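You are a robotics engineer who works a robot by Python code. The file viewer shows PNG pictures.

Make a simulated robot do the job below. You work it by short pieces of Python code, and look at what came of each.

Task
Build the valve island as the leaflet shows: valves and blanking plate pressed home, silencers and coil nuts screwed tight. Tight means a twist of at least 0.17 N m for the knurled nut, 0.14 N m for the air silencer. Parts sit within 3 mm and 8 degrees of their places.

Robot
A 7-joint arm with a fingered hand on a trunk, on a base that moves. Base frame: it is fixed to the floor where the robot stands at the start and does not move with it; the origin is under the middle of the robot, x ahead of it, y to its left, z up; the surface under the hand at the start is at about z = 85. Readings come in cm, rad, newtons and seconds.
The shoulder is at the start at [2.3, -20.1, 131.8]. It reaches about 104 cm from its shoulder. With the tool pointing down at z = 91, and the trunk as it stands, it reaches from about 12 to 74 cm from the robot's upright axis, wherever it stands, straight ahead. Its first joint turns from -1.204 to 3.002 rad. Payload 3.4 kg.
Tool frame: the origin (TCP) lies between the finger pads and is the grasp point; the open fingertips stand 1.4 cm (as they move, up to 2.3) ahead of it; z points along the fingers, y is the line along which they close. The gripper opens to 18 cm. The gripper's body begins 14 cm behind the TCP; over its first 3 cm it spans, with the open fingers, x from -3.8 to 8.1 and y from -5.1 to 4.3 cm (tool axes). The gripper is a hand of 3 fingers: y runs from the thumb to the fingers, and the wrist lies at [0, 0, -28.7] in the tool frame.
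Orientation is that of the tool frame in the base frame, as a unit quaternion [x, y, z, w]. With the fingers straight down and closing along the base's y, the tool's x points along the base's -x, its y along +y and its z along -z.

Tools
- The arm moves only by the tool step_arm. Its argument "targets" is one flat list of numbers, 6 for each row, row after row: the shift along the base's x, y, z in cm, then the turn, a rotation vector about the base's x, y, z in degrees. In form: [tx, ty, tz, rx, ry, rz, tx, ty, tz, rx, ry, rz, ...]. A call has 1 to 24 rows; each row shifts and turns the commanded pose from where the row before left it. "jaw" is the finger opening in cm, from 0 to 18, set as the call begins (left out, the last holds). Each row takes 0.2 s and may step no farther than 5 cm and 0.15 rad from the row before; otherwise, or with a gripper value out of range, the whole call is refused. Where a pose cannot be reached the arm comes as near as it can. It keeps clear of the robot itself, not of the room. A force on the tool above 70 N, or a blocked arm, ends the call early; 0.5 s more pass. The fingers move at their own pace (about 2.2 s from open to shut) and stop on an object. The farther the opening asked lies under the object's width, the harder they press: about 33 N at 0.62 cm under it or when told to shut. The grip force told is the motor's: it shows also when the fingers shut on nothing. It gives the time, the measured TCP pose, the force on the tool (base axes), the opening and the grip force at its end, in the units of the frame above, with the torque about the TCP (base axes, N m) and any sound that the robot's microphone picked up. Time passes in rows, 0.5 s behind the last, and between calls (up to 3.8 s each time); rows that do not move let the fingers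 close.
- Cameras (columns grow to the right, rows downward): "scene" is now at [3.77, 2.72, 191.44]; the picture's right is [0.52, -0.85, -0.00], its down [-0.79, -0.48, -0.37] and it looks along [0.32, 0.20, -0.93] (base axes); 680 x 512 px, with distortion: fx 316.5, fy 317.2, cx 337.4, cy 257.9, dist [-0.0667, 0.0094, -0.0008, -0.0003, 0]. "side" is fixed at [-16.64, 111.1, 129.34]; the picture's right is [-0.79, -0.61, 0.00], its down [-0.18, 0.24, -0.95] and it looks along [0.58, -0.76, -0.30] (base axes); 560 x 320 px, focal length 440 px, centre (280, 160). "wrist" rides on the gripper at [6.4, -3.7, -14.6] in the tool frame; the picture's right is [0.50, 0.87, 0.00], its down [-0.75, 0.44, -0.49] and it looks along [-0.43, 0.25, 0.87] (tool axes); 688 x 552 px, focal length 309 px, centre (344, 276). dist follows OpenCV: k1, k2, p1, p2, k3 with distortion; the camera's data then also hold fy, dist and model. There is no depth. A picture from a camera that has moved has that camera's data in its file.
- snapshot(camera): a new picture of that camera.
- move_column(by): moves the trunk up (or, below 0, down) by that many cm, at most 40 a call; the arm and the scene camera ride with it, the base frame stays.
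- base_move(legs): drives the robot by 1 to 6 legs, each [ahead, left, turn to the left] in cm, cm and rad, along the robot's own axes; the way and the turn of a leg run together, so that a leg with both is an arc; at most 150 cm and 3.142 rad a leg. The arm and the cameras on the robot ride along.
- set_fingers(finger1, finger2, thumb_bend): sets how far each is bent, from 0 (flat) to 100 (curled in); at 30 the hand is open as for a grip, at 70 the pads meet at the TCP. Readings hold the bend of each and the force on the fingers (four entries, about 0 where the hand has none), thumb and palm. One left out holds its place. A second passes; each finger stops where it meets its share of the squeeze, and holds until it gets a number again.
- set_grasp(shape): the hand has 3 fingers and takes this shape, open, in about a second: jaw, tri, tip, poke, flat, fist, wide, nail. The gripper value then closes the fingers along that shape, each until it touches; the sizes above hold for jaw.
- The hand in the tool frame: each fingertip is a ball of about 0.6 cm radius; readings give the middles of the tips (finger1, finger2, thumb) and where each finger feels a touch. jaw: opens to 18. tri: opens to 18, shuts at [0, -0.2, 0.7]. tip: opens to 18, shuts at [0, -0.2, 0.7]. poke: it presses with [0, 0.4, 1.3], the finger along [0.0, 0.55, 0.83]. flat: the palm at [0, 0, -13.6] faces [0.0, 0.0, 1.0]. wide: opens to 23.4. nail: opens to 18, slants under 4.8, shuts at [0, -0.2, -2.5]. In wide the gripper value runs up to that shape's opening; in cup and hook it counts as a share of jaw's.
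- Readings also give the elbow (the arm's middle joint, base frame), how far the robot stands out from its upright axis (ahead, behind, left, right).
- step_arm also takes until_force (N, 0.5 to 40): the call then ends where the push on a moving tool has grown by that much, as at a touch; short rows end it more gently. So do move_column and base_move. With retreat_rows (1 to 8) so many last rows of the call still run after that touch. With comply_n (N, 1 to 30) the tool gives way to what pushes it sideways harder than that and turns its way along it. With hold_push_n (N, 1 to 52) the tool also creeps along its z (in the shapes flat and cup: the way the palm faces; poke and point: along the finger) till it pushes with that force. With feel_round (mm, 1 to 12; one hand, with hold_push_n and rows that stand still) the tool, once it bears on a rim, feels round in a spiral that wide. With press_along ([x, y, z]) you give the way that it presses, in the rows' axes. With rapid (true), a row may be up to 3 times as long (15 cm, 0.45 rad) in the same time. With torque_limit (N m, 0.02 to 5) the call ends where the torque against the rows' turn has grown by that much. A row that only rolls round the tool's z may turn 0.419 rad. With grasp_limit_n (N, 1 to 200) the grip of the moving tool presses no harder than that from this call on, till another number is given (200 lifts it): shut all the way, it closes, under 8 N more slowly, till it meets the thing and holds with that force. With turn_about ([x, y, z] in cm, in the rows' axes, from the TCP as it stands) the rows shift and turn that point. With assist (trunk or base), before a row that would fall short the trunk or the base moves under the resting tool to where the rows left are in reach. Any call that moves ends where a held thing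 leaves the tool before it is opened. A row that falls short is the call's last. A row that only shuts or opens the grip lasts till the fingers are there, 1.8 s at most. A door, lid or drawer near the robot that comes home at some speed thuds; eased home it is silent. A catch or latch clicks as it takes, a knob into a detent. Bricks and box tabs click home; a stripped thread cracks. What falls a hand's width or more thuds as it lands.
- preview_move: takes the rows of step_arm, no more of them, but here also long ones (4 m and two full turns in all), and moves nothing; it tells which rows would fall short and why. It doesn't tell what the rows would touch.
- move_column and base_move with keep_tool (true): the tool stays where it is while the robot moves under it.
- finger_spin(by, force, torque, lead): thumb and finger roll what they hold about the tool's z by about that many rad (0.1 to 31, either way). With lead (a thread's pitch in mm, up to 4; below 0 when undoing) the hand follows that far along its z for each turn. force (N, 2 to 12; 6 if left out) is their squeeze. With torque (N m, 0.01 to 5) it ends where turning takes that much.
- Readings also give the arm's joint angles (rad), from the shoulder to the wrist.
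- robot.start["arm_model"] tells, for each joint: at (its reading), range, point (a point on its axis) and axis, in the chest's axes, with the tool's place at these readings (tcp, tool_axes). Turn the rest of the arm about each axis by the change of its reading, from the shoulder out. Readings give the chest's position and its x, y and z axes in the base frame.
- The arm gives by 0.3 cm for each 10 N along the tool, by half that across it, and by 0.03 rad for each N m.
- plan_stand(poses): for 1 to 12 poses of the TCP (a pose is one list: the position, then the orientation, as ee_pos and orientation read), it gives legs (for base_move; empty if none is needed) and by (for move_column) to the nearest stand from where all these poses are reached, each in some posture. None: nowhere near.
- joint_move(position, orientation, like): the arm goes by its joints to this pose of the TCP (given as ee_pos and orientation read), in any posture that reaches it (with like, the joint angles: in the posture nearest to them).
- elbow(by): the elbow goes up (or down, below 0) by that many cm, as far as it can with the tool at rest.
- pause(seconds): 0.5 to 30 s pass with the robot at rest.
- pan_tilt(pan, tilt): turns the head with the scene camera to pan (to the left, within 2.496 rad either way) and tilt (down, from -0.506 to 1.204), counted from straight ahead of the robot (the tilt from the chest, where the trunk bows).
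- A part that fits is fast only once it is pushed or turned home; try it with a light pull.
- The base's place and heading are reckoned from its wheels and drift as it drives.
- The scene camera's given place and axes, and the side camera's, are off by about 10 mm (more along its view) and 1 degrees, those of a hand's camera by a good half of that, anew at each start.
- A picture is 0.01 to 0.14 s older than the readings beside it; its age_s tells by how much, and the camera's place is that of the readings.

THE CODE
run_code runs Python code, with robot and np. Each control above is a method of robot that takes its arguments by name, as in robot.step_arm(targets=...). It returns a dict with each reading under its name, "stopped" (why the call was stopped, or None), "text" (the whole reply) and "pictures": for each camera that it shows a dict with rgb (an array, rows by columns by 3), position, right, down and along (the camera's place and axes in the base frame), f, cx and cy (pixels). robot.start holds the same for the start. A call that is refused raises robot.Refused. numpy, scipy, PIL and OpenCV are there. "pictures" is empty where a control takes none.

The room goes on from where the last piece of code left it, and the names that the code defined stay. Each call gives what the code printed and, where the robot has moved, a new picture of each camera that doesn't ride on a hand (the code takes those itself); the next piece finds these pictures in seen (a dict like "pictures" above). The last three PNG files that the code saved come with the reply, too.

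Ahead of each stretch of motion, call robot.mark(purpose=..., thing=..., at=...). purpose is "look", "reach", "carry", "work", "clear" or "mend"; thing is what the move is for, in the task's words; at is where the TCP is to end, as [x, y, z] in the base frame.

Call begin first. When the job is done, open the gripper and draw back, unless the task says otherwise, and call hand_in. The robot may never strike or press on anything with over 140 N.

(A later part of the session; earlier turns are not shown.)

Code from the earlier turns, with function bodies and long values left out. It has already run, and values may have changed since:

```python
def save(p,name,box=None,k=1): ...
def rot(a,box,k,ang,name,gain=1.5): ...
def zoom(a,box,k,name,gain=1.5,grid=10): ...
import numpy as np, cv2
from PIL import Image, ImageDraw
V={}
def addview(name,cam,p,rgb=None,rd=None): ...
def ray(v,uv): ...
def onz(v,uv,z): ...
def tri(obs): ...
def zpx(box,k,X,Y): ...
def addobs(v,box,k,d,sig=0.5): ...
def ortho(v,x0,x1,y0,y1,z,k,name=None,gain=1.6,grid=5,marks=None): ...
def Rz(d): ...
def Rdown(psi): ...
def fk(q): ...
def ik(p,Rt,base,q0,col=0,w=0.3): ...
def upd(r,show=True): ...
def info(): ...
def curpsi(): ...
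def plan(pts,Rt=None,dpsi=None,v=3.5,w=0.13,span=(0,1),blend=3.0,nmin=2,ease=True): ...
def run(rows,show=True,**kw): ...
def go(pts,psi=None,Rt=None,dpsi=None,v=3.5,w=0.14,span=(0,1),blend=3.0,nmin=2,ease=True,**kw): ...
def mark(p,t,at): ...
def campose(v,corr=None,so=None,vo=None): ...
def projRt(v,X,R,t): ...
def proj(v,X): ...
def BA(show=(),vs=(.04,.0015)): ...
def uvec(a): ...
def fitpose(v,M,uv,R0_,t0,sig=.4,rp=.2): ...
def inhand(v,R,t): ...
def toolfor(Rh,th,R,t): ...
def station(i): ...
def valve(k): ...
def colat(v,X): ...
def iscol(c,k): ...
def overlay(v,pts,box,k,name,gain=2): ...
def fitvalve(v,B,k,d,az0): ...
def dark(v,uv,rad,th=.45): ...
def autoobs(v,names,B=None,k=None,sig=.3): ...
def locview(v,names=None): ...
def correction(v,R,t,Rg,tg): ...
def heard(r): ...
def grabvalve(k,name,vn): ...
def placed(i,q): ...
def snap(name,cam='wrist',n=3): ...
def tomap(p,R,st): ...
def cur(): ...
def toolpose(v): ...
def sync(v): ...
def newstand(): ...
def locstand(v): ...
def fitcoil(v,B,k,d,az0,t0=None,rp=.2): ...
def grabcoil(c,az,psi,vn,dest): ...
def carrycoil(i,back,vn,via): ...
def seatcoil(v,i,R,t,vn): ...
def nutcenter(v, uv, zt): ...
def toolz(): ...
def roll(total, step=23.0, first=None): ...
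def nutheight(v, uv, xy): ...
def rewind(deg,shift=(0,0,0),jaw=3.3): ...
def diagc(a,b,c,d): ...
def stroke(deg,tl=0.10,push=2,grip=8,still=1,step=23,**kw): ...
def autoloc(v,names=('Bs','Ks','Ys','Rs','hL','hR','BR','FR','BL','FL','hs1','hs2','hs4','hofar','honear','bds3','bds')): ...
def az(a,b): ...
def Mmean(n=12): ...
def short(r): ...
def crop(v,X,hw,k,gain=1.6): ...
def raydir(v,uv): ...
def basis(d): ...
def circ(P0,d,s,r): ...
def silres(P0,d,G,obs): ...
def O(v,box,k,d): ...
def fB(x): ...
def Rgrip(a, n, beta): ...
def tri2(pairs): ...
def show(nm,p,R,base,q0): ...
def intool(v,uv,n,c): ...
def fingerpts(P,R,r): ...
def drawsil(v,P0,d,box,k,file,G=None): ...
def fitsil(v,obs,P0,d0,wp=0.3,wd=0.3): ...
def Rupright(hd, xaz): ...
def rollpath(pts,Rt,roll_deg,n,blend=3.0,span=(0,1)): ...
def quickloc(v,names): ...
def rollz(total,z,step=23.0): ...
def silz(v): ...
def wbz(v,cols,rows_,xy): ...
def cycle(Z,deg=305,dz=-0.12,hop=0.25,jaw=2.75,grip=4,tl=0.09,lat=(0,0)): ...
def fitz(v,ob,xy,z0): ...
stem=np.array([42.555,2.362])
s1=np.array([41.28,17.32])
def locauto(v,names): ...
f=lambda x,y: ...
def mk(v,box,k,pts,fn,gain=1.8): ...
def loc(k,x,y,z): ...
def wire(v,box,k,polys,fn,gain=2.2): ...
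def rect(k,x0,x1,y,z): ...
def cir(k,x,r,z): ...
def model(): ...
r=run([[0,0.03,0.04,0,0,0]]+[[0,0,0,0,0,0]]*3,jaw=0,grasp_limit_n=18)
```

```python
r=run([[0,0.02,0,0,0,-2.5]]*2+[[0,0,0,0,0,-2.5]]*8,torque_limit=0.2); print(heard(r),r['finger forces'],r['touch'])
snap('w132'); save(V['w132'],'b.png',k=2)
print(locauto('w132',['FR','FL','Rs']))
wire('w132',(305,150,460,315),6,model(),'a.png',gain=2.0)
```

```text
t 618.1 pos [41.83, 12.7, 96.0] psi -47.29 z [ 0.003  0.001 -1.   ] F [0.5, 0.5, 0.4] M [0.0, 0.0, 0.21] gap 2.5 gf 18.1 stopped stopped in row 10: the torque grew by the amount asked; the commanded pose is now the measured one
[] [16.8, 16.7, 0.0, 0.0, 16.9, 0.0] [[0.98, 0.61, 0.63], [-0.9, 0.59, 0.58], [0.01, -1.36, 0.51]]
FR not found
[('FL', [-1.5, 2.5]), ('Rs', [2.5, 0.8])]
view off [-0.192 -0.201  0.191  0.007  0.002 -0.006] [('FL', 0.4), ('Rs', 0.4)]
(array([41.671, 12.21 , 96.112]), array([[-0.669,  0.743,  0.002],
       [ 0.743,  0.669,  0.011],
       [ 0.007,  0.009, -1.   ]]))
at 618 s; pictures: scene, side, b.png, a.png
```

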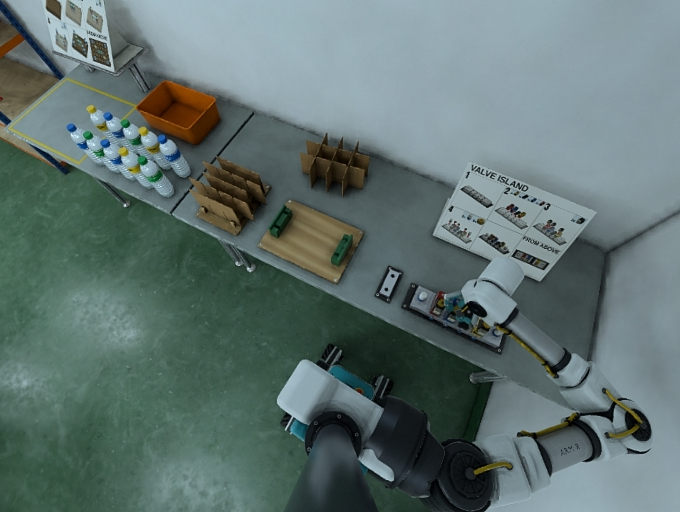

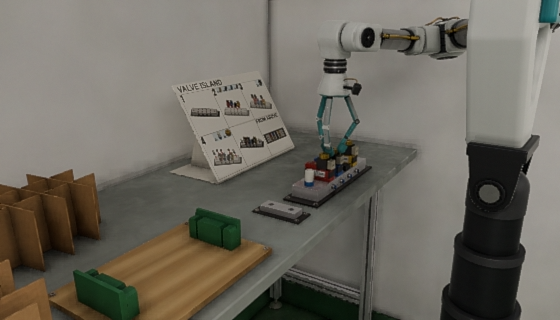

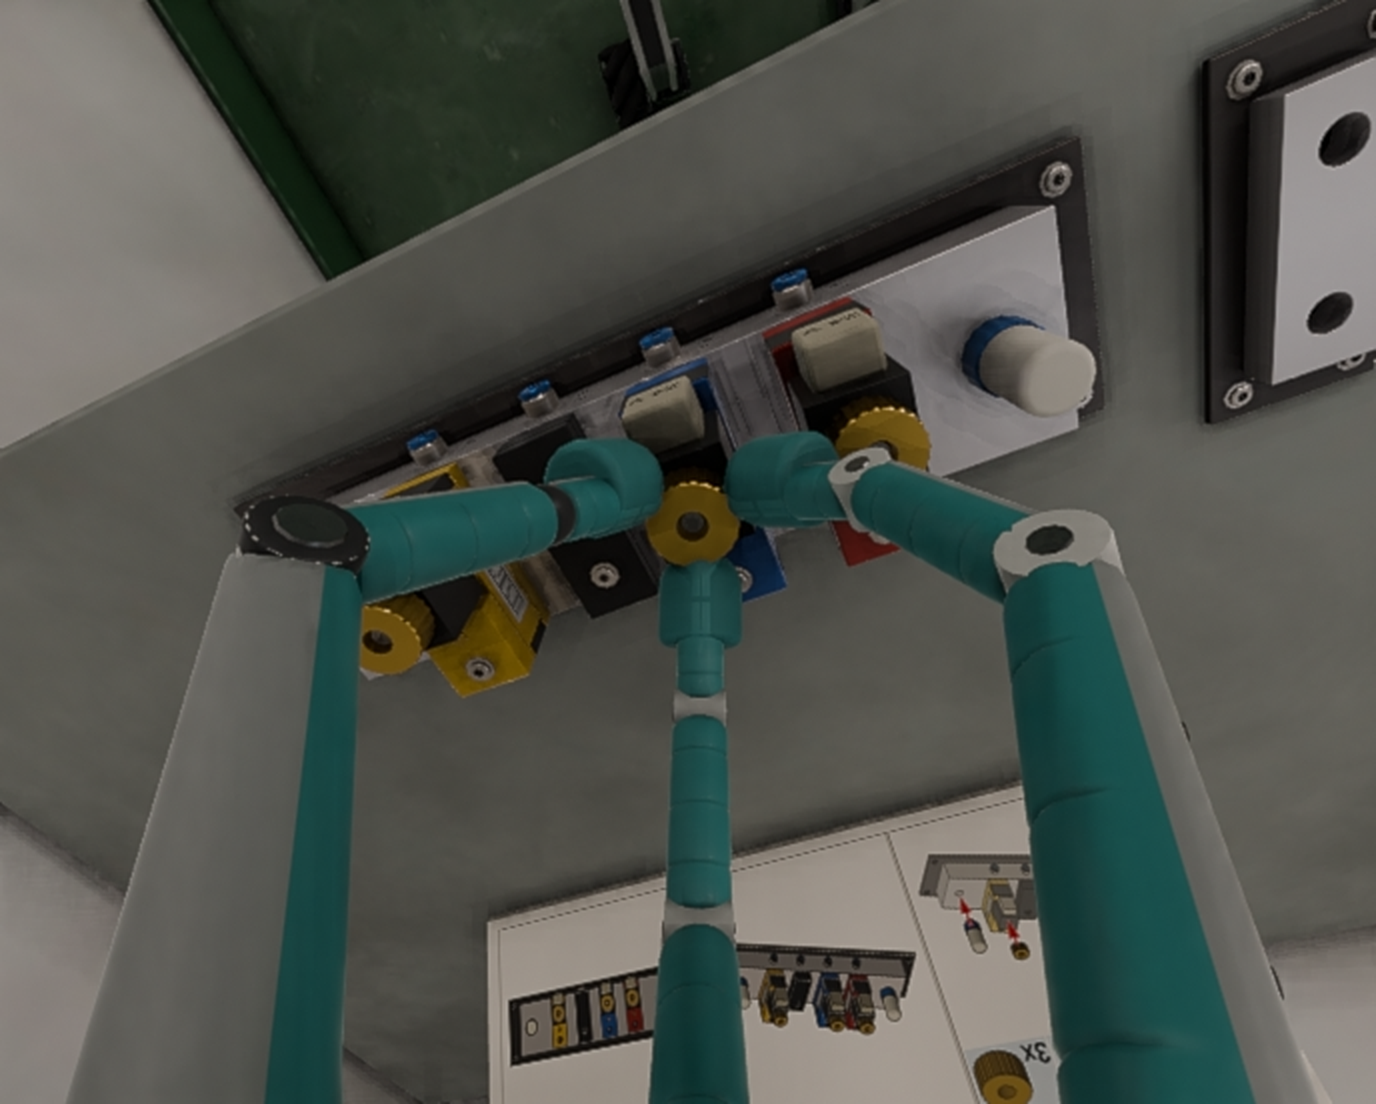

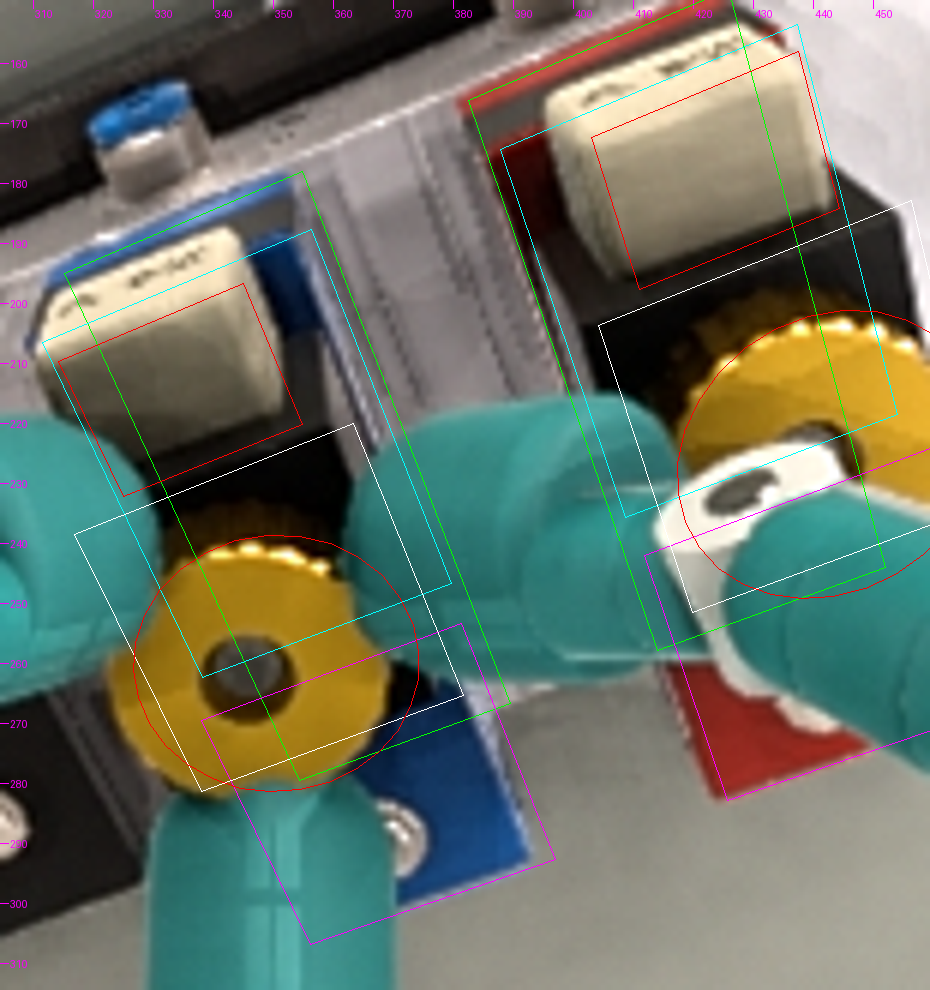

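```python
autoobs('w132',{'FL':(1056,179),'Ks':(603,575),'Ys':(480,668),'hs3':(1245,79),'hs1':(1238,394)})
OBS_=None
try:
    locview('w132',['FL','Ks','Ys','hs3','hs1'])
except Exception as e: print(e)
sync('w132'); print(toolpose('w132'))
from scipy.ndimage import map_coordinates
def rectify(v,c,z,half=1.7,n=240):
    xs=np.linspace(-half,half,n)
    # homography through four corners
    cs=[(-half,-half),(half,-half),(half,half),(-half,half)]
    src=np.float32([proj(V[v],np.array([c[0]+a,c[1]+b,z])) for a,b in cs])
    dst=np.float32([[ (half-b)/(2*half)*(n-1),(half-a)/(2*half)*(n-1)] for a,b in cs])
    Hm=cv2.getPerspectiveTransform(src,dst)
    return cv2.warpPerspective(np.asarray(V[v]['rgb'],np.float32),Hm,(n,n),flags=cv2.INTER_CUBIC)
names=['w97','w98','w100','w102','w104','w105','w106','w115','w119','w124','w125','w127','w130','w131','w132']
ims=[]
for v in names:
    c=(41.72,12.33) if v!='w124' else (41.76,12.01)
    im=np.clip(rectify(v,c,95.43)*1.5,0,255).astype(np.uint8)
    im=cv2.putText(im.copy(),v,(4,16),cv2.FONT_HERSHEY_SIMPLEX,0.55,(255,0,255),1)
    ims.append(im)
G=np.vstack([np.hstack(ims[i*5:(i+1)*5]) for i in range(3)])
Image.fromarray(G).save('a.png')
print([k for k in V if k.startswith('w')])
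```

```text
[('FL', [1.3, 0.4]), ('Ks', [0.5, 1.5]), ('Ys', [-0.7, 2.5]), ('hs3', [2.3, -0.1]), ('hs1', [2.4, 1.4])]
view off [-0.028 -0.025  0.086  0.004  0.006 -0.001] [('FL', 0.5), ('Ks', 0.1), ('Ys', 0.1), ('hs3', 1.0), ('hs1', 0.5)]
(array([41.789, 12.379, 95.985]), array([[-0.673,  0.74 , -0.002],
       [ 0.74 ,  0.673,  0.008],
       [ 0.007,  0.004, -1.   ]]))
['w0', 'w1', 'w2', 'w3', 'w4', 'w5', 'w6', 'w7', 'w8', 'w9', 'w10', 'w11', 'w12', 'w13', 'w14', 'w15', 'w16', 'w17', 'w18a', 'w18', 'w19', 'w20', 'w21', 'w22a', 'w22', 'w23', 'w24', 'w25', 'w26', 'w27', 'w28', 'w29', 'w30', 'w31', 'w32', 'w33', 'w34', 'w35', 'w36a', 'w36', 'w37', 'w38', 'w39', 'w40', 'w41a', 'w41', 'w42', 'w43', 'w44', 'w45', 'w46', 'w47', 'w48', 'w49', 'w50', 'w51', 'w52', 'w53', 'w54', 'w55', 'w56', 'w57', 'w58', 'w59', 'w60', 'w61', 'w62', 'w63', 'w64', 'w65', 'w66', 'w67', 'w68', 'w69', 'w70', 'w71', 'w72', 'w73', 'w74', 'w75', 'w76', 'w77', 'w78', 'w79', 'w80', 'w81', 'w82', 'w83', 'w84', 'w85', 'w86', 'w87', 'w88', 'w89', 'w90', 'w91', 'w92', 'w93', 'w94', 'w95', 'w96', 'w97', 'w98', 'w99', 'w100', 'w101', 'w102', 'w103', 'w104', 'w105', 'w106', 'w107', 'w108', 'w109', 'w110', 'w111', 'w112', 'w113', 'w114', 'w115', 'w116', 'w117', 'w118', 'w119', 'w120', 'w121', 'w122', 'w123', 'w124', 'w125', 'w126', 'w127', 'w128', 'w129', 'w130', 'w131', 'w132']
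at 618 s; pictures: a.png
```

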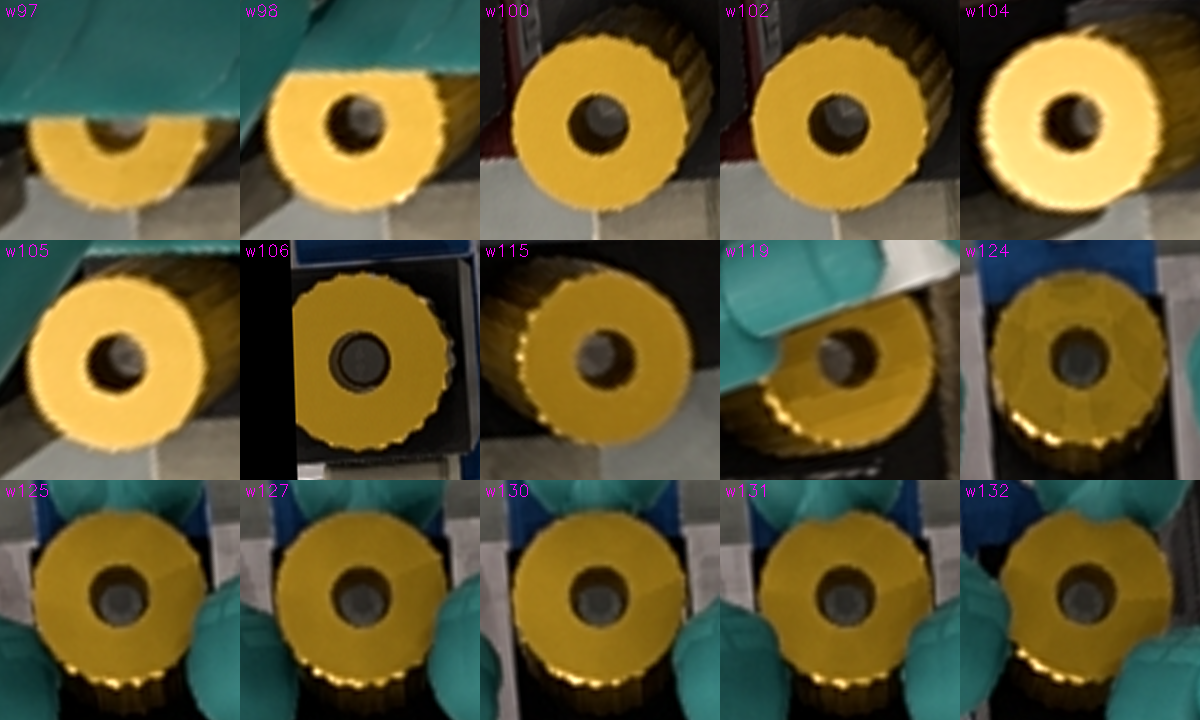

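```python
def polar(v,c,z=95.43,n=340,half=1.7):
    im=rectify(v,c,z,half,n)
    R_,G_,B_=im[...,0],im[...,1],im[...,2]
    s=n/(2*half)
    # centre from the hole's edge
    yel=(R_-B_)
    cx=cy=(n-1)/2
    for it in range(4):
        th=np.linspace(0,2*np.pi,72,endpoint=False); rs=np.arange(0.2,0.75,0.005)
        X=cx+np.outer(np.cos(th),rs)*s; Y=cy+np.outer(np.sin(th),rs)*s
        pr=map_coordinates(yel,[Y,X],order=1)
        g=np.diff(pr,axis=1); ri=rs[np.argmax(g,axis=1)]
        A=np.c_[np.ones_like(th),np.cos(th),np.sin(th)]
        co=np.linalg.lstsq(A,ri,rcond=None)[0]
        w=np.abs(A@co-ri)<0.04
        if w.sum()>20: co=np.linalg.lstsq(A[w],ri[w],rcond=None)[0]
        cx+=co[1]*s; cy+=co[2]*s
    azs=np.radians(np.arange(0,360,0.5))
    rs=np.arange(1.0,1.5,0.01)
    # map azimuth: +x is up in the picture, +y is left
    X=cx-np.outer(rs,np.sin(azs))*s; Y=cy-np.outer(rs,np.cos(azs))*s
    P_=np.stack([map_coordinates(im[...,k],[Y,X],order=1) for k in range(3)],-1)
    return azs,rs,P_
def phase(v,c,N=24,z=95.43):
    azs,rs,P_=polar(v,c,z)
    band=P_[(rs>=1.18)&(rs<=1.34)].mean(0)
    teal=((P_[...,1]-P_[...,0])>8).any(0)|(P_.sum(-1)[0]<20)
    from scipy.ndimage import binary_dilation, uniform_filter1d
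    bad=binary_dilation(teal,iterations=8)
    sig=band[:,0]; sig=sig-uniform_filter1d(sig,int(720/N),mode='wrap')
    sig=np.clip(sig,-12,12); sig[bad]=0
    out={n:np.sum(sig*np.exp(1j*n*azs))/max((~bad).sum(),1) for n in (18,20,22,24,26,28,30,32)}
    return out,P_,(~bad).mean()
strips=[]
for v in names[1:]:
    c=(41.72,12.33) if v!='w124' else (41.76,12.01)
    o,P_,fr=phase(v,c)
    best=max(o,key=lambda n:abs(o[n]))
    print(v,'best N',best,{n:round(abs(o[n]),1) for n in o},'phase24 %.1f'%(np.degrees(np.angle(o[24]))/24%15),'frac %.2f'%fr)
    st_=np.clip(cv2.resize(P_[::-1],(1440,60))*1.5,0,255).astype(np.uint8)
    strips.append(cv2.putText(st_.copy(),v,(4,56),cv2.FONT_HERSHEY_SIMPLEX,0.5,(255,0,255),1))
Image.fromarray(np.vstack(strips)).save('a.png')
```

```text
w98 best N 30 {18: np.float64(1.5), 20: np.float64(0.8), 22: np.float64(1.1), 24: np.float64(1.0), 26: np.float64(1.1), 28: np.float64(0.7), 30: np.float64(2.1), 32: np.float64(0.5)} phase24 14.0 frac 0.55
w100 best N 24 {18: np.float64(0.4), 20: np.float64(0.6), 22: np.float64(0.7), 24: np.float64(3.3), 26: np.float64(0.1), 28: np.float64(0.7), 30: np.float64(0.2), 32: np.float64(0.5)} phase24 12.2 frac 1.00
w102 best N 24 {18: np.float64(0.4), 20: np.float64(0.5), 22: np.float64(0.2), 24: np.float64(3.2), 26: np.float64(0.8), 28: np.float64(0.6), 30: np.float64(0.0), 32: np.float64(0.2)} phase24 12.7 frac 1.00
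w104 best N 24 {18: np.float64(0.4), 20: np.float64(0.4), 22: np.float64(1.2), 24: np.float64(2.0), 26: np.float64(1.4), 28: np.float64(0.9), 30: np.float64(0.6), 32: np.float64(1.0)} phase24 12.3 frac 1.00
w105 best N 24 {18: np.float64(1.1), 20: np.float64(0.7), 22: np.float64(0.8), 24: np.float64(1.6), 26: np.float64(0.8), 28: np.float64(0.6), 30: np.float64(0.4), 32: np.float64(0.3)} phase24 12.2 frac 0.78
w106 best N 24 {18: np.float64(0.4), 20: np.float64(0.7), 22: np.float64(1.1), 24: np.float64(4.3), 26: np.float64(0.7), 28: np.float64(0.3), 30: np.float64(1.3), 32: np.float64(0.3)} phase24 13.4 frac 0.84
w115 best N 24 {18: np.float64(0.2), 20: np.float64(0.8), 22: np.float64(0.8), 24: np.float64(2.1), 26: np.float64(0.7), 28: np.float64(0.1), 30: np.float64(0.7), 32: np.float64(0.4)} phase24 13.6 frac 1.00
w119 best N 24 {18: np.float64(0.5), 20: np.float64(0.0), 22: np.float64(0.6), 24: np.float64(2.8), 26: np.float64(2.0), 28: np.float64(1.8), 30: np.float64(1.0), 32: np.float64(0.4)} phase24 10.4 frac 0.61
w124 best N 24 {18: np.float64(0.1), 20: np.float64(0.3), 22: np.float64(0.7), 24: np.float64(3.9), 26: np.float64(0.6), 28: np.float64(1.2), 30: np.float64(0.8), 32: np.float64(0.3)} phase24 12.2 frac 0.64
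w125 best N 24 {18: np.float64(0.4), 20: np.float64(0.8), 22: np.float64(2.0), 24: np.float64(4.8), 26: np.float64(2.2), 28: np.float64(2.1), 30: np.float64(0.2), 32: np.float64(1.1)} phase24 12.1 frac 0.36
w127 best N 24 {18: np.float64(0.9), 20: np.float64(0.3), 22: np.float64(1.4), 24: np.float64(4.9), 26: np.float64(3.1), 28: np.float64(1.8), 30: np.float64(1.1), 32: np.float64(1.8)} phase24 12.5 frac 0.35
w130 best N 24 {18: np.float64(0.9), 20: np.float64(0.4), 22: np.float64(0.6), 24: np.float64(3.5), 26: np.float64(2.1), 28: np.float64(1.3), 30: np.float64(0.7), 32: np.float64(1.1)} phase24 13.3 frac 0.54
w131 best N 24 {18: np.float64(1.0), 20: np.float64(1.4), 22: np.float64(2.0), 24: np.float64(4.8), 26: np.float64(2.1), 28: np.float64(2.0), 30: np.float64(0.4), 32: np.float64(1.1)} phase24 12.1 frac 0.34
w132 best N 24 {18: np.float64(0.1), 20: np.float64(0.9), 22: np.float64(2.2), 24: np.float64(3.8), 26: np.float64(3.2), 28: np.float64(1.9), 30: np.float64(1.4), 32: np.float64(0.7)} phase24 10.8 frac 0.31
at 618 s; pictures: a.png
```

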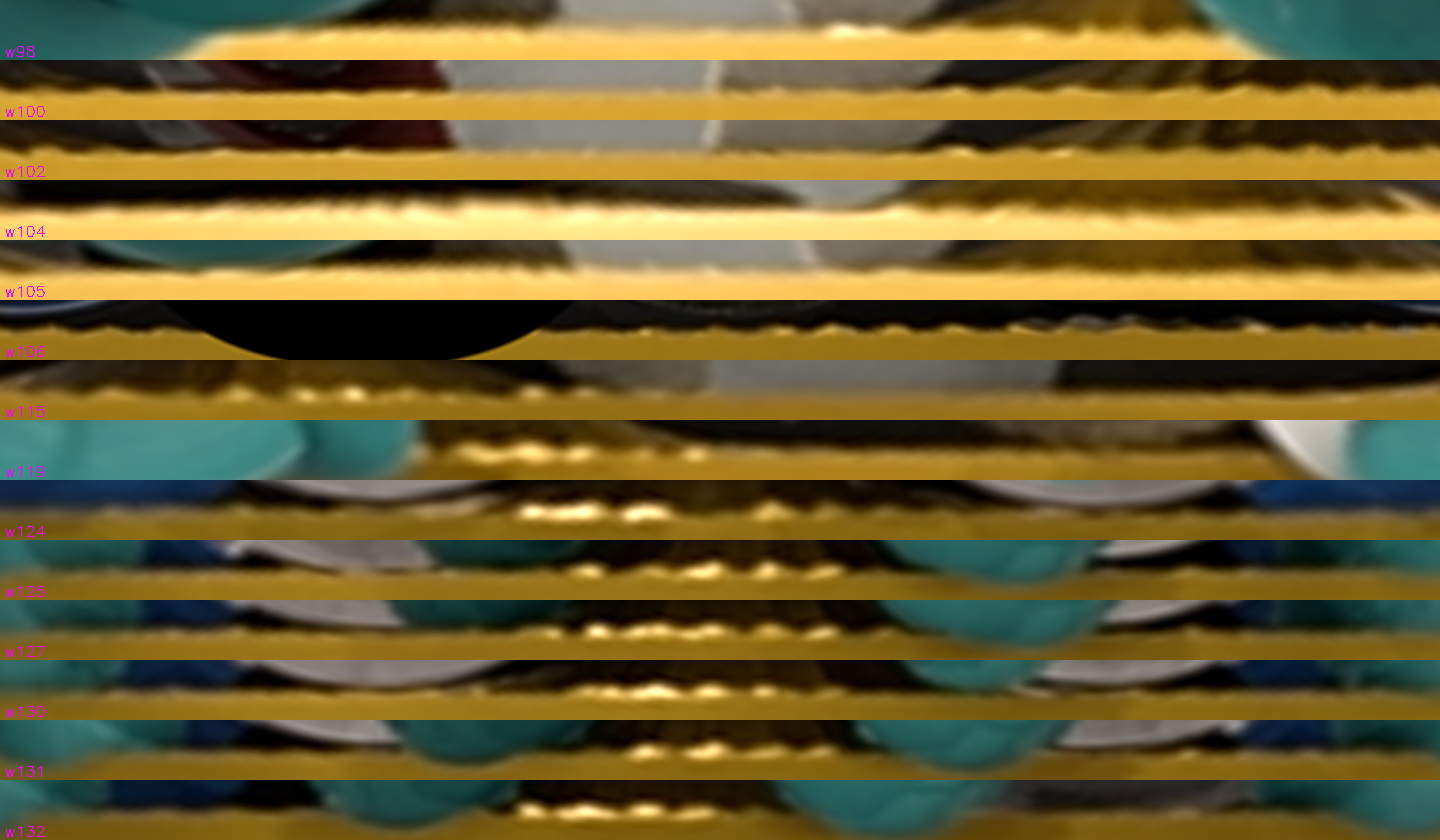

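```python
def ph(v,c):
    o,P_,fr=phase(v,c)
    P,R=toolpose(v); psi=np.degrees(np.arctan2(R[1,1],R[0,1]))-90
    print('  ',v,'amp %.1f'%abs(o[24]),'phase %.1f'%(np.degrees(np.angle(o[24]))/24%15),'frac %.2f'%fr,'psi %.1f'%((psi+180)%360-180))
    st_=np.clip(cv2.resize(P_[::-1],(1440,60))*1.5,0,255).astype(np.uint8)
    return cv2.putText(st_.copy(),v,(4,56),cv2.FONT_HERSHEY_SIMPLEX,0.5,(255,0,255),1)
def c_at(v,uv,z=95.43): return onz(V[v],uv,z)[:2]
strips=[]
print('yellow')
for v,c in (('w106',c_at('w106',(295+450/9-.5,195+632/9-.5))),('w107',c_at('w107',(295+503/9-.5,195+606/9-.5))),('w108',c_at('w108',(295+491/9-.5,195+628/9-.5))),('w112',stem),('w113',stem),('w114',stem),('w116',stem),('w123',stem),('w132',stem)):
    strips.append(ph(v,c))
print('red')
for v,c in (('w119',s1),('w120',c_at('w120',(295+503/9-.5,195+625/9-.5))),('w121',c_at('w121',(295+500/9-.5,195+617/9-.5))),('w122',s1),('w123',s1)):
    strips.append(ph(v,c))
Image.fromarray(np.vstack(strips)).save('a.png')
```

```text
yellow
   w106 amp 3.2 phase 1.6 frac 0.40 psi -118.3
   w107 amp 2.4 phase 1.3 frac 0.75 psi -117.9
   w108 amp 2.5 phase 1.7 frac 0.41 psi -147.3
   w112 amp 2.6 phase 1.1 frac 1.00 psi 149.9
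   w113 amp 2.2 phase 1.7 frac 1.00 psi 149.9
   w114 amp 1.7 phase 2.8 frac 1.00 psi 149.9
   w116 amp 1.5 phase 1.9 frac 1.00 psi 150.1
   w123 amp 1.1 phase 14.8 frac 1.00 psi -125.7
   w132 amp 2.4 phase 2.0 frac 0.54 psi -47.7
red
   w119 amp 3.5 phase 3.9 frac 0.43 psi -99.2
   w120 amp 2.5 phase 3.0 frac 0.40 psi -98.7
   w121 amp 4.2 phase 11.5 frac 0.37 psi -125.2
   w122 amp 1.6 phase 11.4 frac 0.82 psi -125.7
   w123 amp 1.6 phase 11.4 frac 0.82 psi -125.7
at 618 s; pictures: a.png
```

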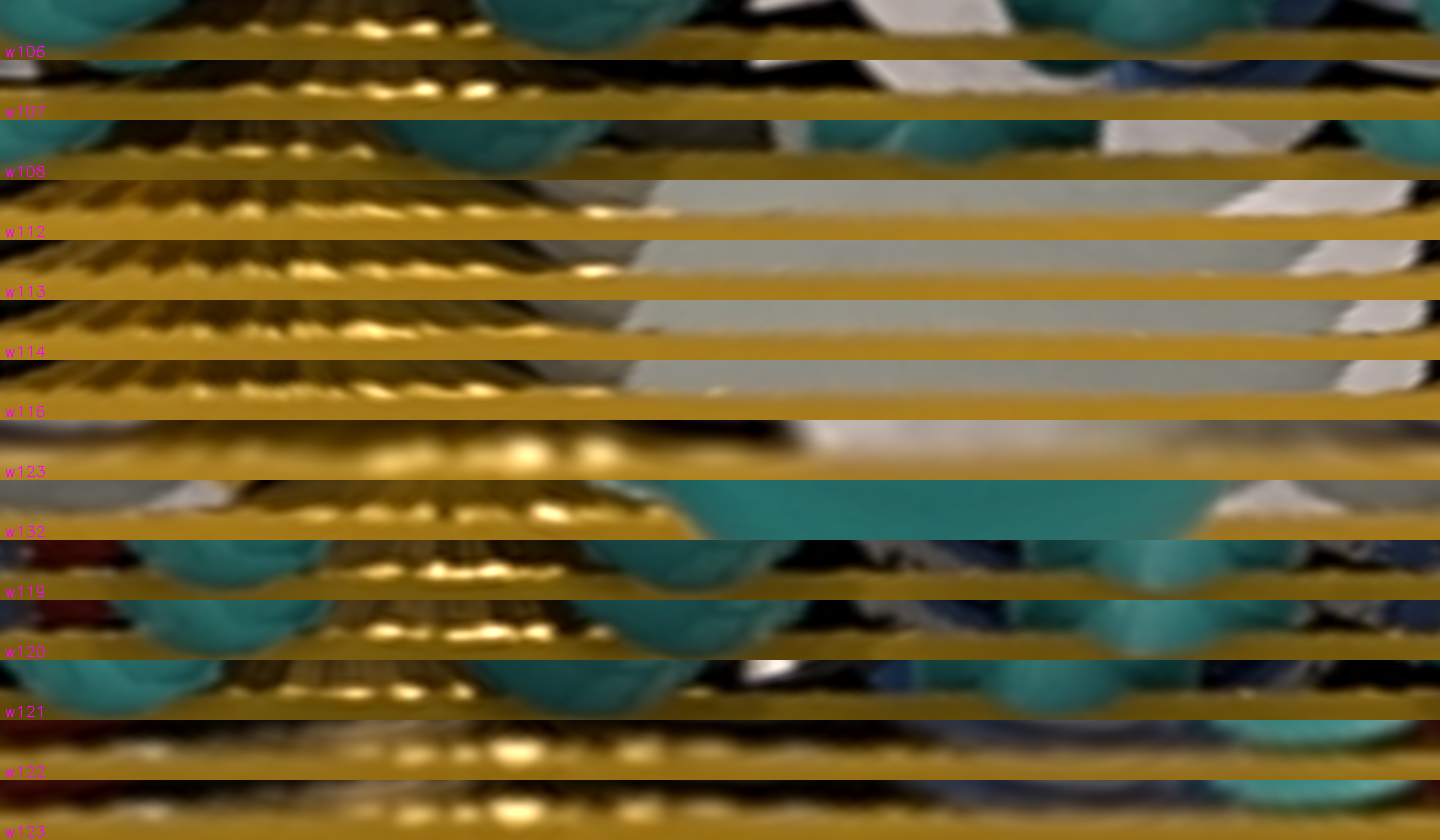

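```python
print(type(V['w50']['rd']), V['w50']['rd'] if not isinstance(V['w50']['rd'],dict) else list(V['w50']['rd'].keys()))
for i in range(42,97):
    v='w%d'%i
    if v in V:
        P,R=toolpose(v); psi=np.degrees(np.arctan2(R[1,1],R[0,1]))-90
        rd=V[v]['rd']
        ex=(rd.get('time'),rd.get('moment'),rd.get('grasp_force'),rd.get('finger_gap')) if isinstance(rd,dict) else ''
        print(v,np.round(P,1),'%.1f'%((psi+180)%360-180),ex)
```

```text
<class 'dict'> ['stopped', 'text', 'time', 'ee_pos', 'orientation', 'wrist_force', 'moment', 'finger_gap', 'grasp_force', 'shape', 'bend', 'finger forces', 'fingertips', 'joint angles', 'elbow', "joints allow a turn about the tool's z of", 'trunk travel left (down, up)', 'robot x, y, heading', 'stands out', 'chest position', 'chest axes', 'head pan, tilt', 'pictures']
w42 [42.9  2.7 99.2] -145.4 (161.9, [0.01, -0.03, -0.02], 8.1, 3.04)
w43 [42.8  2.5 94.1] -145.3 (167.4, [0.01, -0.02, -0.02], 7.8, 3.05)
w44 [54.   3.3 89.5] -25.3 (173.2, [0.01, 0.01, -0.01], 0.0, 4.19)
w45 [54.   3.2 86.4] -25.5 (175.8, [0.02, 0.02, 0.0], 0.0, 3.83)
w46 [54.   3.1 86.5] -25.5 (178.0, [0.01, -0.01, 0.0], 8.2, 2.23)
w47 [42.  12.3 99.1] 140.4 (183.7, [-0.01, 0.01, 0.0], 7.8, 2.15)
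w48 [41.8 12.4 96.4] 140.4 (186.1, [-0.06, 0.01, 0.03], 8.0, 2.18)
w49 [41.7 12.5 96.2] -174.5 (190.4, [-0.01, -0.04, 0.01], 7.8, 2.19)
w50 [41.6 12.3 96.3] 135.6 (195.2, [0.01, 0.03, -0.01], 0.1, 3.45)
w51 [41.7 12.4 96. ] -164.6 (201.2, [-0.02, 0.01, 0.02], 7.5, 2.03)
w52 [41.7 12.3 96.2] 125.5 (205.9, [0.0, 0.01, 0.01], 0.0, 3.24)
w53 [41.6 12.4 95.9] -58.0 (261.9, [0.02, 0.01, -0.03], 0.1, 3.03)
w54 [41.6 11.8 95.9] 95.6 (267.6, [0.04, 0.09, 0.07], 8.4, 2.02)
w55 [42.  12.5 96.1] 132.4 (269.4, [-0.02, -0.02, 0.02], 0.1, 3.43)
w56 [41.6 12.3 94.7] 87.4 (271.8, [-0.02, 0.04, 0.01], 0.1, 3.78)
w57 [41.7 12.3 94.6] 87.5 (272.9, [0.0, 0.04, 0.0], 4.4, 2.97)
w58 [41.8 12.4 94.6] 95.0 (274.8, [0.02, 0.01, 0.03], 5.0, 2.9)
w59 [41.8 12.3 96.1] 95.0 (276.9, [0.01, 0.01, 0.01], 0.0, 3.6)
w60 [41.5 12.6 96. ] -48.1 (280.4, [0.01, -0.01, 0.06], 7.7, 2.24)
w61 [41.8 12.3 96. ] -47.9 (282.5, [0.0, -0.02, 0.01], 12.6, 2.0)
w62 [41.7 12.4 96.1] -79.9 (285.0, [-0.04, -0.05, 0.25], 17.8, 2.07)
w63 [ 41.2  13.9 101.7] -105.2 (288.1, [0.05, -0.02, 0.01], 0.1, 3.92)
w64 [ 41.1  34.  101.7] -105.2 (290.3, [-0.02, 0.03, -0.01], 0.0, 3.92)
w65 [33.8 42.3 90.7] -176.1 (294.3, [-0.04, 0.0, -0.01], 0.0, 4.02)
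w66 [33.5 44.7 87.1] -177.3 (297.6, [-0.02, 0.0, 0.01], 0.0, 4.02)
w67 [33.6 44.7 87.1] -177.3 (299.5, [0.03, -0.01, 0.0], 7.0, 1.94)
w68 [33.6 44.5 89. ] -177.4 (300.8, [-0.02, -0.02, -0.02], 7.0, 1.86)
w69 [39.1 33.7 92. ] 4.8 (306.0, [0.0, 0.01, 0.0], 6.7, 1.77)
w70 [39.1 33.8 89.9] 4.6 (308.6, [0.01, -0.02, 0.02], 7.1, 1.76)
w71 [39.2 34.8 90.9] 30.4 (312.2, [0.03, 0.0, 0.01], 0.1, 3.73)
w72 [42.  23.  94.7] 124.7 (316.8, [-0.03, 0.02, -0.02], 7.8, 1.91)
w73 [41.9 23.1 93.1] 125.2 (318.9, [-0.01, -0.02, 0.02], 8.3, 1.94)
w74 [42.  23.4 92.9] -116.7 (322.7, [-0.31, -0.05, -0.08], 7.8, 1.98)
w75 [42.  23.3 93. ] -113.9 (324.1, [0.13, 0.0, 0.0], 3.9, 1.84)
w76 [41.9 23.1 92.8] 123.0 (330.7, [-0.03, 0.01, 0.02], 0.0, 2.62)
w77 [42.  23.3 92.9] 179.0 (335.0, [0.05, 0.04, 0.02], 4.2, 1.9)
w78 [42.2 23.3 92.8] 178.6 (352.9, [0.07, 0.04, 0.04], 4.2, 1.85)
w79 [42.  23.4 92.4] 179.1 (372.1, [0.02, 0.02, 0.03], 3.6, 1.83)
w80 [41.9 23.  92.4] -42.2 (376.4, [0.03, 0.02, 0.03], 0.0, 2.88)
w81 [41.9 23.  92.4] -71.9 (380.8, [-0.02, -0.05, 0.21], 16.3, 1.85)
w82 [47.8 77.  94.5] 30.0 (386.8, [-0.03, -0.02, -0.03], 0.0, 3.84)
w83 [47.9 76.6 91.2] 30.0 (388.7, [-0.03, 0.02, -0.01], 0.2, 3.21)
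w84 [47.8 76.6 91.2] 29.9 (390.1, [-0.01, -0.04, -0.02], 7.8, 1.74)
w85 [44.  -3.3 94.7] 84.8 (396.1, [0.02, 0.0, 0.02], 7.6, 1.71)
w86 [44.3 -3.2 93.1] 84.8 (398.4, [-0.02, -0.03, -0.03], 8.4, 1.67)
w87 [44.3 -3.4 93.1] 85.0 (399.8, [-0.1, -0.01, -0.01], 4.0, 1.92)
w88 [44.4 -3.3 93.1] 126.5 (404.1, [-0.03, -0.02, 0.01], 4.1, 1.82)
w89 [44.3 -3.3 92.5] 119.8 (432.6, [-0.03, -0.04, 0.05], 3.4, 1.92)
w90 [44.3 -3.3 92.5] -142.4 (441.7, [-0.03, -0.04, 0.09], 6.6, 2.15)
w91 [44.2 -3.2 92.4] -82.4 (444.8, [0.02, 0.0, 0.02], 0.0, 2.96)
w92 [44.3 -3.3 92.3] -104.6 (448.4, [0.03, -0.04, 0.18], 16.0, 2.03)
w93 [ 69.5 -19.2 100.1] -44.2 (455.3, [0.02, -0.03, 0.01], 0.0, 4.01)
w94 [ 76.5 -19.   88.9] 0.1 (458.2, [0.0, -0.02, 0.02], 0.1, 4.01)
w95 [ 76.4 -19.   86.4] 0.1 (460.0, [0.0, 0.02, 0.02], 0.1, 3.96)
w96 [ 76.3 -19.   86.4] 0.1 (461.9, [0.01, -0.02, 0.0], 7.8, 2.47)
at 618 s; pictures: none, as the robot has not moved
```

```python
strips=[]
for v in ('w59','w60','w61','w62','w63','w72','w73','w76','w77','w78','w80','w85','w86','w88','w89','w100','w131','w132'):
    try: strips.append(ph(v,(41.72,12.33)))
    except Exception as e: print(v,e)
Image.fromarray(np.vstack(strips)).save('a.png')
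ims=[]
for v in ('w61','w62','w107','w108','w120','w121','w131','w132'):
    im=np.clip(np.asarray(V[v]['rgb'],np.float32)[205:325,290:410]*1.7,0,255).astype(np.uint8)
    im=cv2.resize(im,(360,360),interpolation=cv2.INTER_CUBIC)
    ims.append(cv2.putText(im,v,(4,16),cv2.FONT_HERSHEY_SIMPLEX,0.55,(255,0,255),1))
Image.fromarray(np.vstack([np.hstack(ims[0::2]),np.hstack(ims[1::2])])).save('b.png')
```

```text
w59 amp 1.6 phase 1.7 frac 0.96 psi 95.0
   w60 amp 3.7 phase 6.2 frac 0.35 psi -48.1
   w61 amp 3.5 phase 6.2 frac 0.29 psi -47.9
   w62 amp 4.8 phase 14.3 frac 0.31 psi -79.9
   w63 amp 3.1 phase 12.7 frac 0.90 psi -105.2
   w72 amp 2.8 phase 13.4 frac 1.00 psi 124.7
   w73 amp 2.6 phase 13.3 frac 1.00 psi 125.2
   w76 amp 2.4 phase 13.9 frac 1.00 psi 123.0
   w77 amp 1.0 phase 5.7 frac 0.35 psi 179.0
   w78 amp 0.3 phase 5.0 frac 0.36 psi 178.6
   w80 amp 0.3 phase 13.5 frac 0.84 psi -42.2
   w85 amp 0.7 phase 12.1 frac 1.00 psi 84.8
   w86 amp 0.9 phase 12.2 frac 1.00 psi 84.8
   w88 amp 0.0 phase 13.7 frac 0.73 psi 126.5
   w89 amp 0.1 phase 0.1 frac 0.33 psi 119.8
   w100 amp 3.3 phase 12.2 frac 1.00 psi 176.8
   w131 amp 4.8 phase 12.1 frac 0.34 psi -27.0
   w132 amp 3.8 phase 10.8 frac 0.31 psi -47.7
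at 618 s; pictures: a.png, b.png
```

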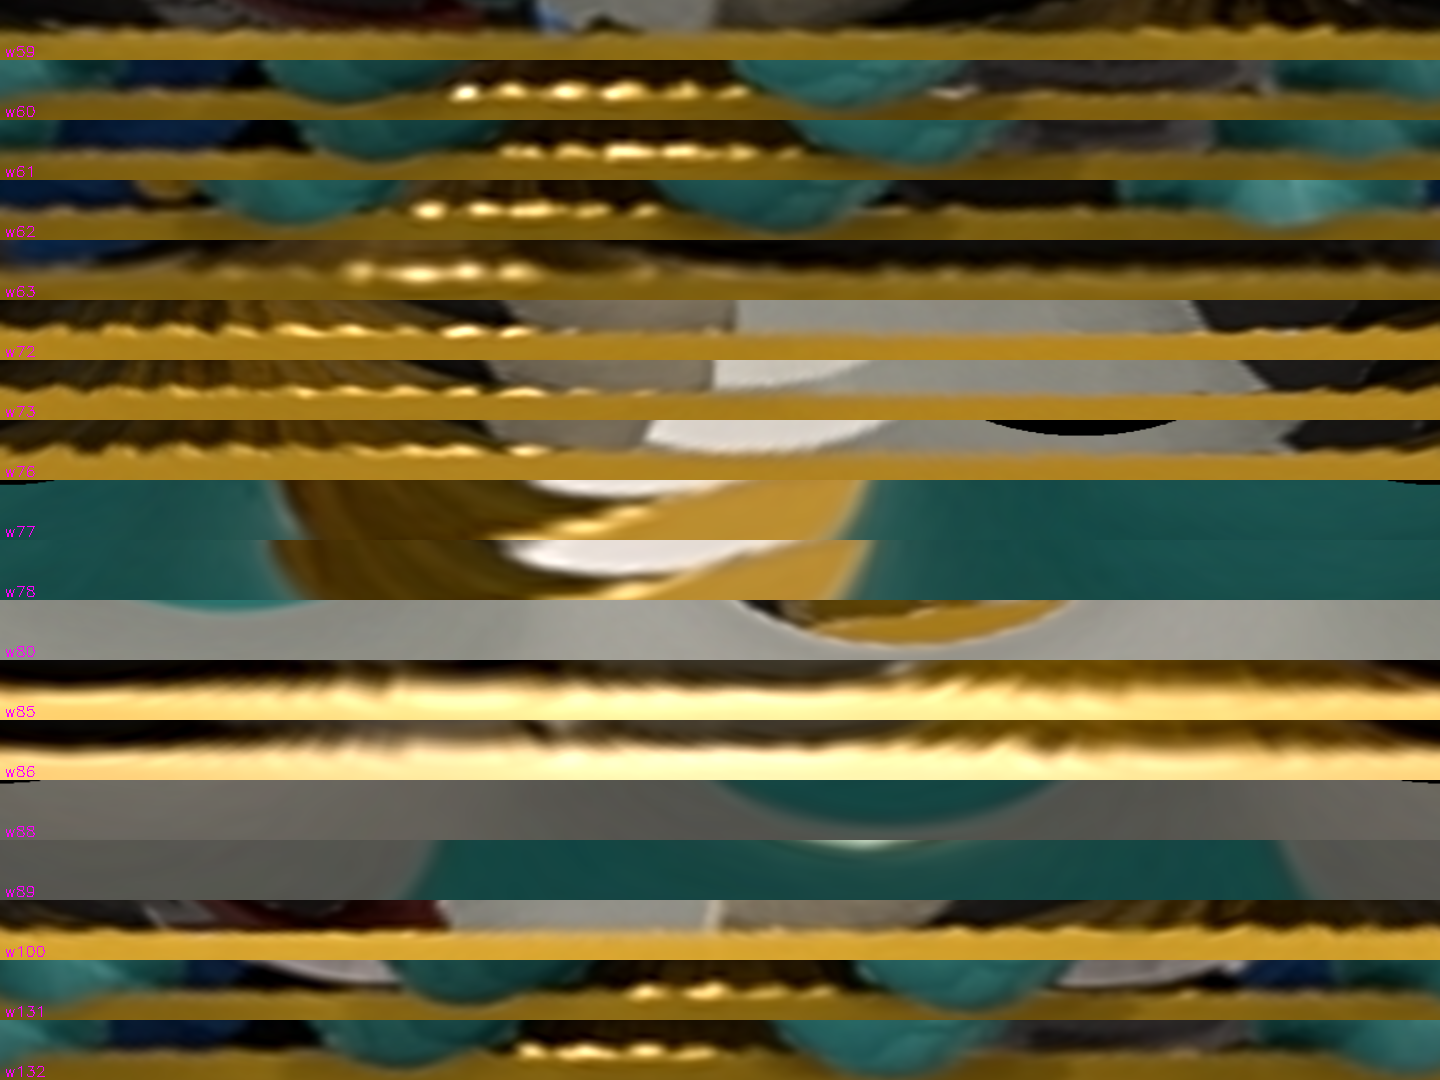

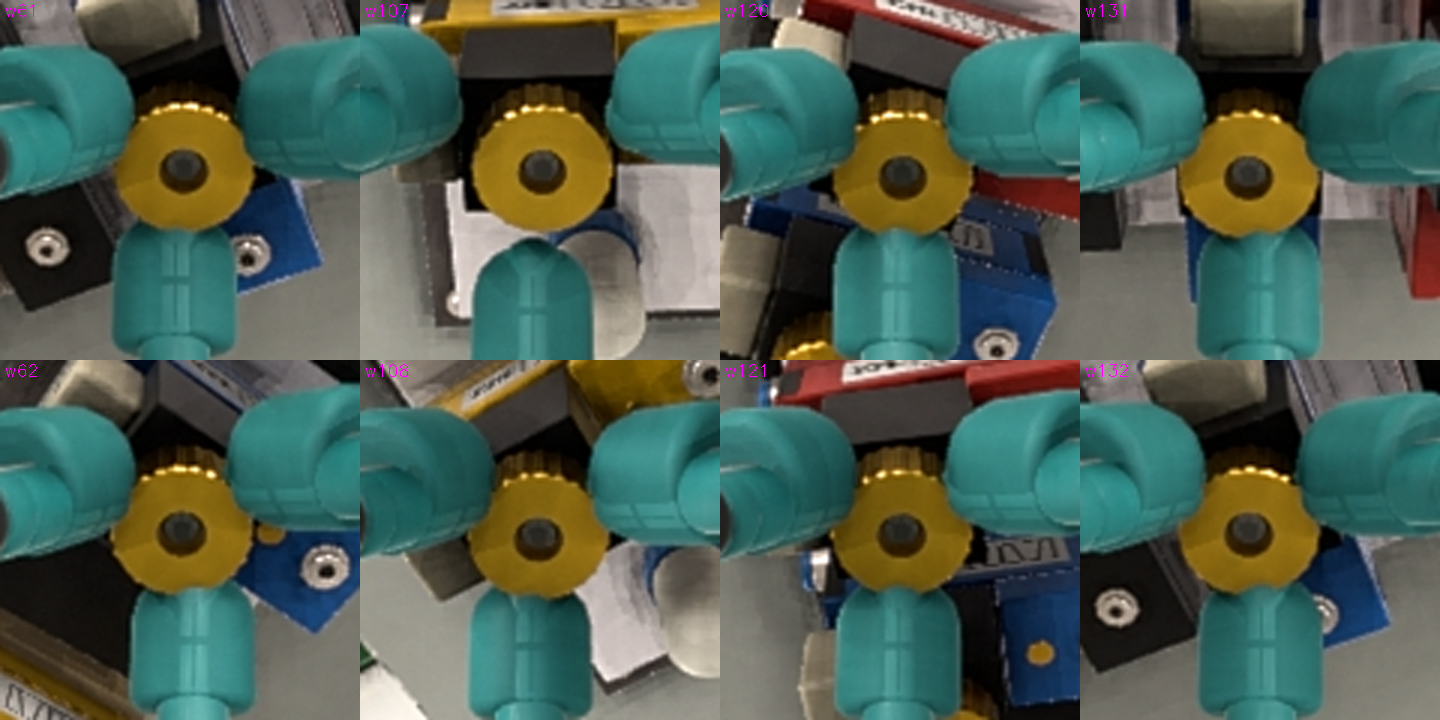

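```python
r=run([[0,0,0,0,0,-2]]*3+[[0,0,0,0,0,0]]*3); print(heard(r),r['finger forces'],r['touch'],[l for l in r['text'].split('\n') if 'mean' in l])
snap('w133','wrist',5)
print(locauto('w133',['FL','Ks','Ys','hs1']))
s=[ph('w131',(41.72,12.33)),ph('w132',(41.72,12.33)),ph('w133',(41.72,12.33))]
Image.fromarray(np.vstack(s)).save('b.png')
wire('w133',(280,150,460,330),5,model(),'a.png',gain=2.0)
```

```text
t 619.4 pos [41.85, 12.69, 96.0] psi -53.13 z [ 0.004  0.    -1.   ] F [-0.6, -0.3, 0.0] M [0.01, 0.01, 0.26] gap 2.52 gf 17.9 stopped None
[] [17.3, 17.0, 0.0, 0.1, 17.5, 0.1] [[0.96, 0.64, 0.62], [-1.07, 0.51, 0.61], [0.05, -1.38, 0.53]] ['mean force: [-1.07, -0.02, -0.25]']
[('FL', [-2.2, 3.0]), ('Ks', [-1.6, 2.1]), ('Ys', [-1.8, 2.3]), ('hs1', [-2.0, 2.5])]
view off [-0.062  0.14  -0.053  0.001  0.002  0.001] [('FL', 0.1), ('Ks', 0.1), ('Ys', 0.1), ('hs1', 0.1)]
(array([41.794, 12.393, 95.969]), array([[-0.594,  0.804,  0.002],
       [ 0.804,  0.594,  0.005],
       [ 0.002,  0.005, -1.   ]]))
   w131 amp 4.8 phase 12.1 frac 0.34 psi -27.0
   w132 amp 3.8 phase 10.8 frac 0.31 psi -47.7
   w133 amp 4.6 phase 4.4 frac 0.29 psi -53.5
at 619 s; pictures: scene, side, b.png, a.png
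```

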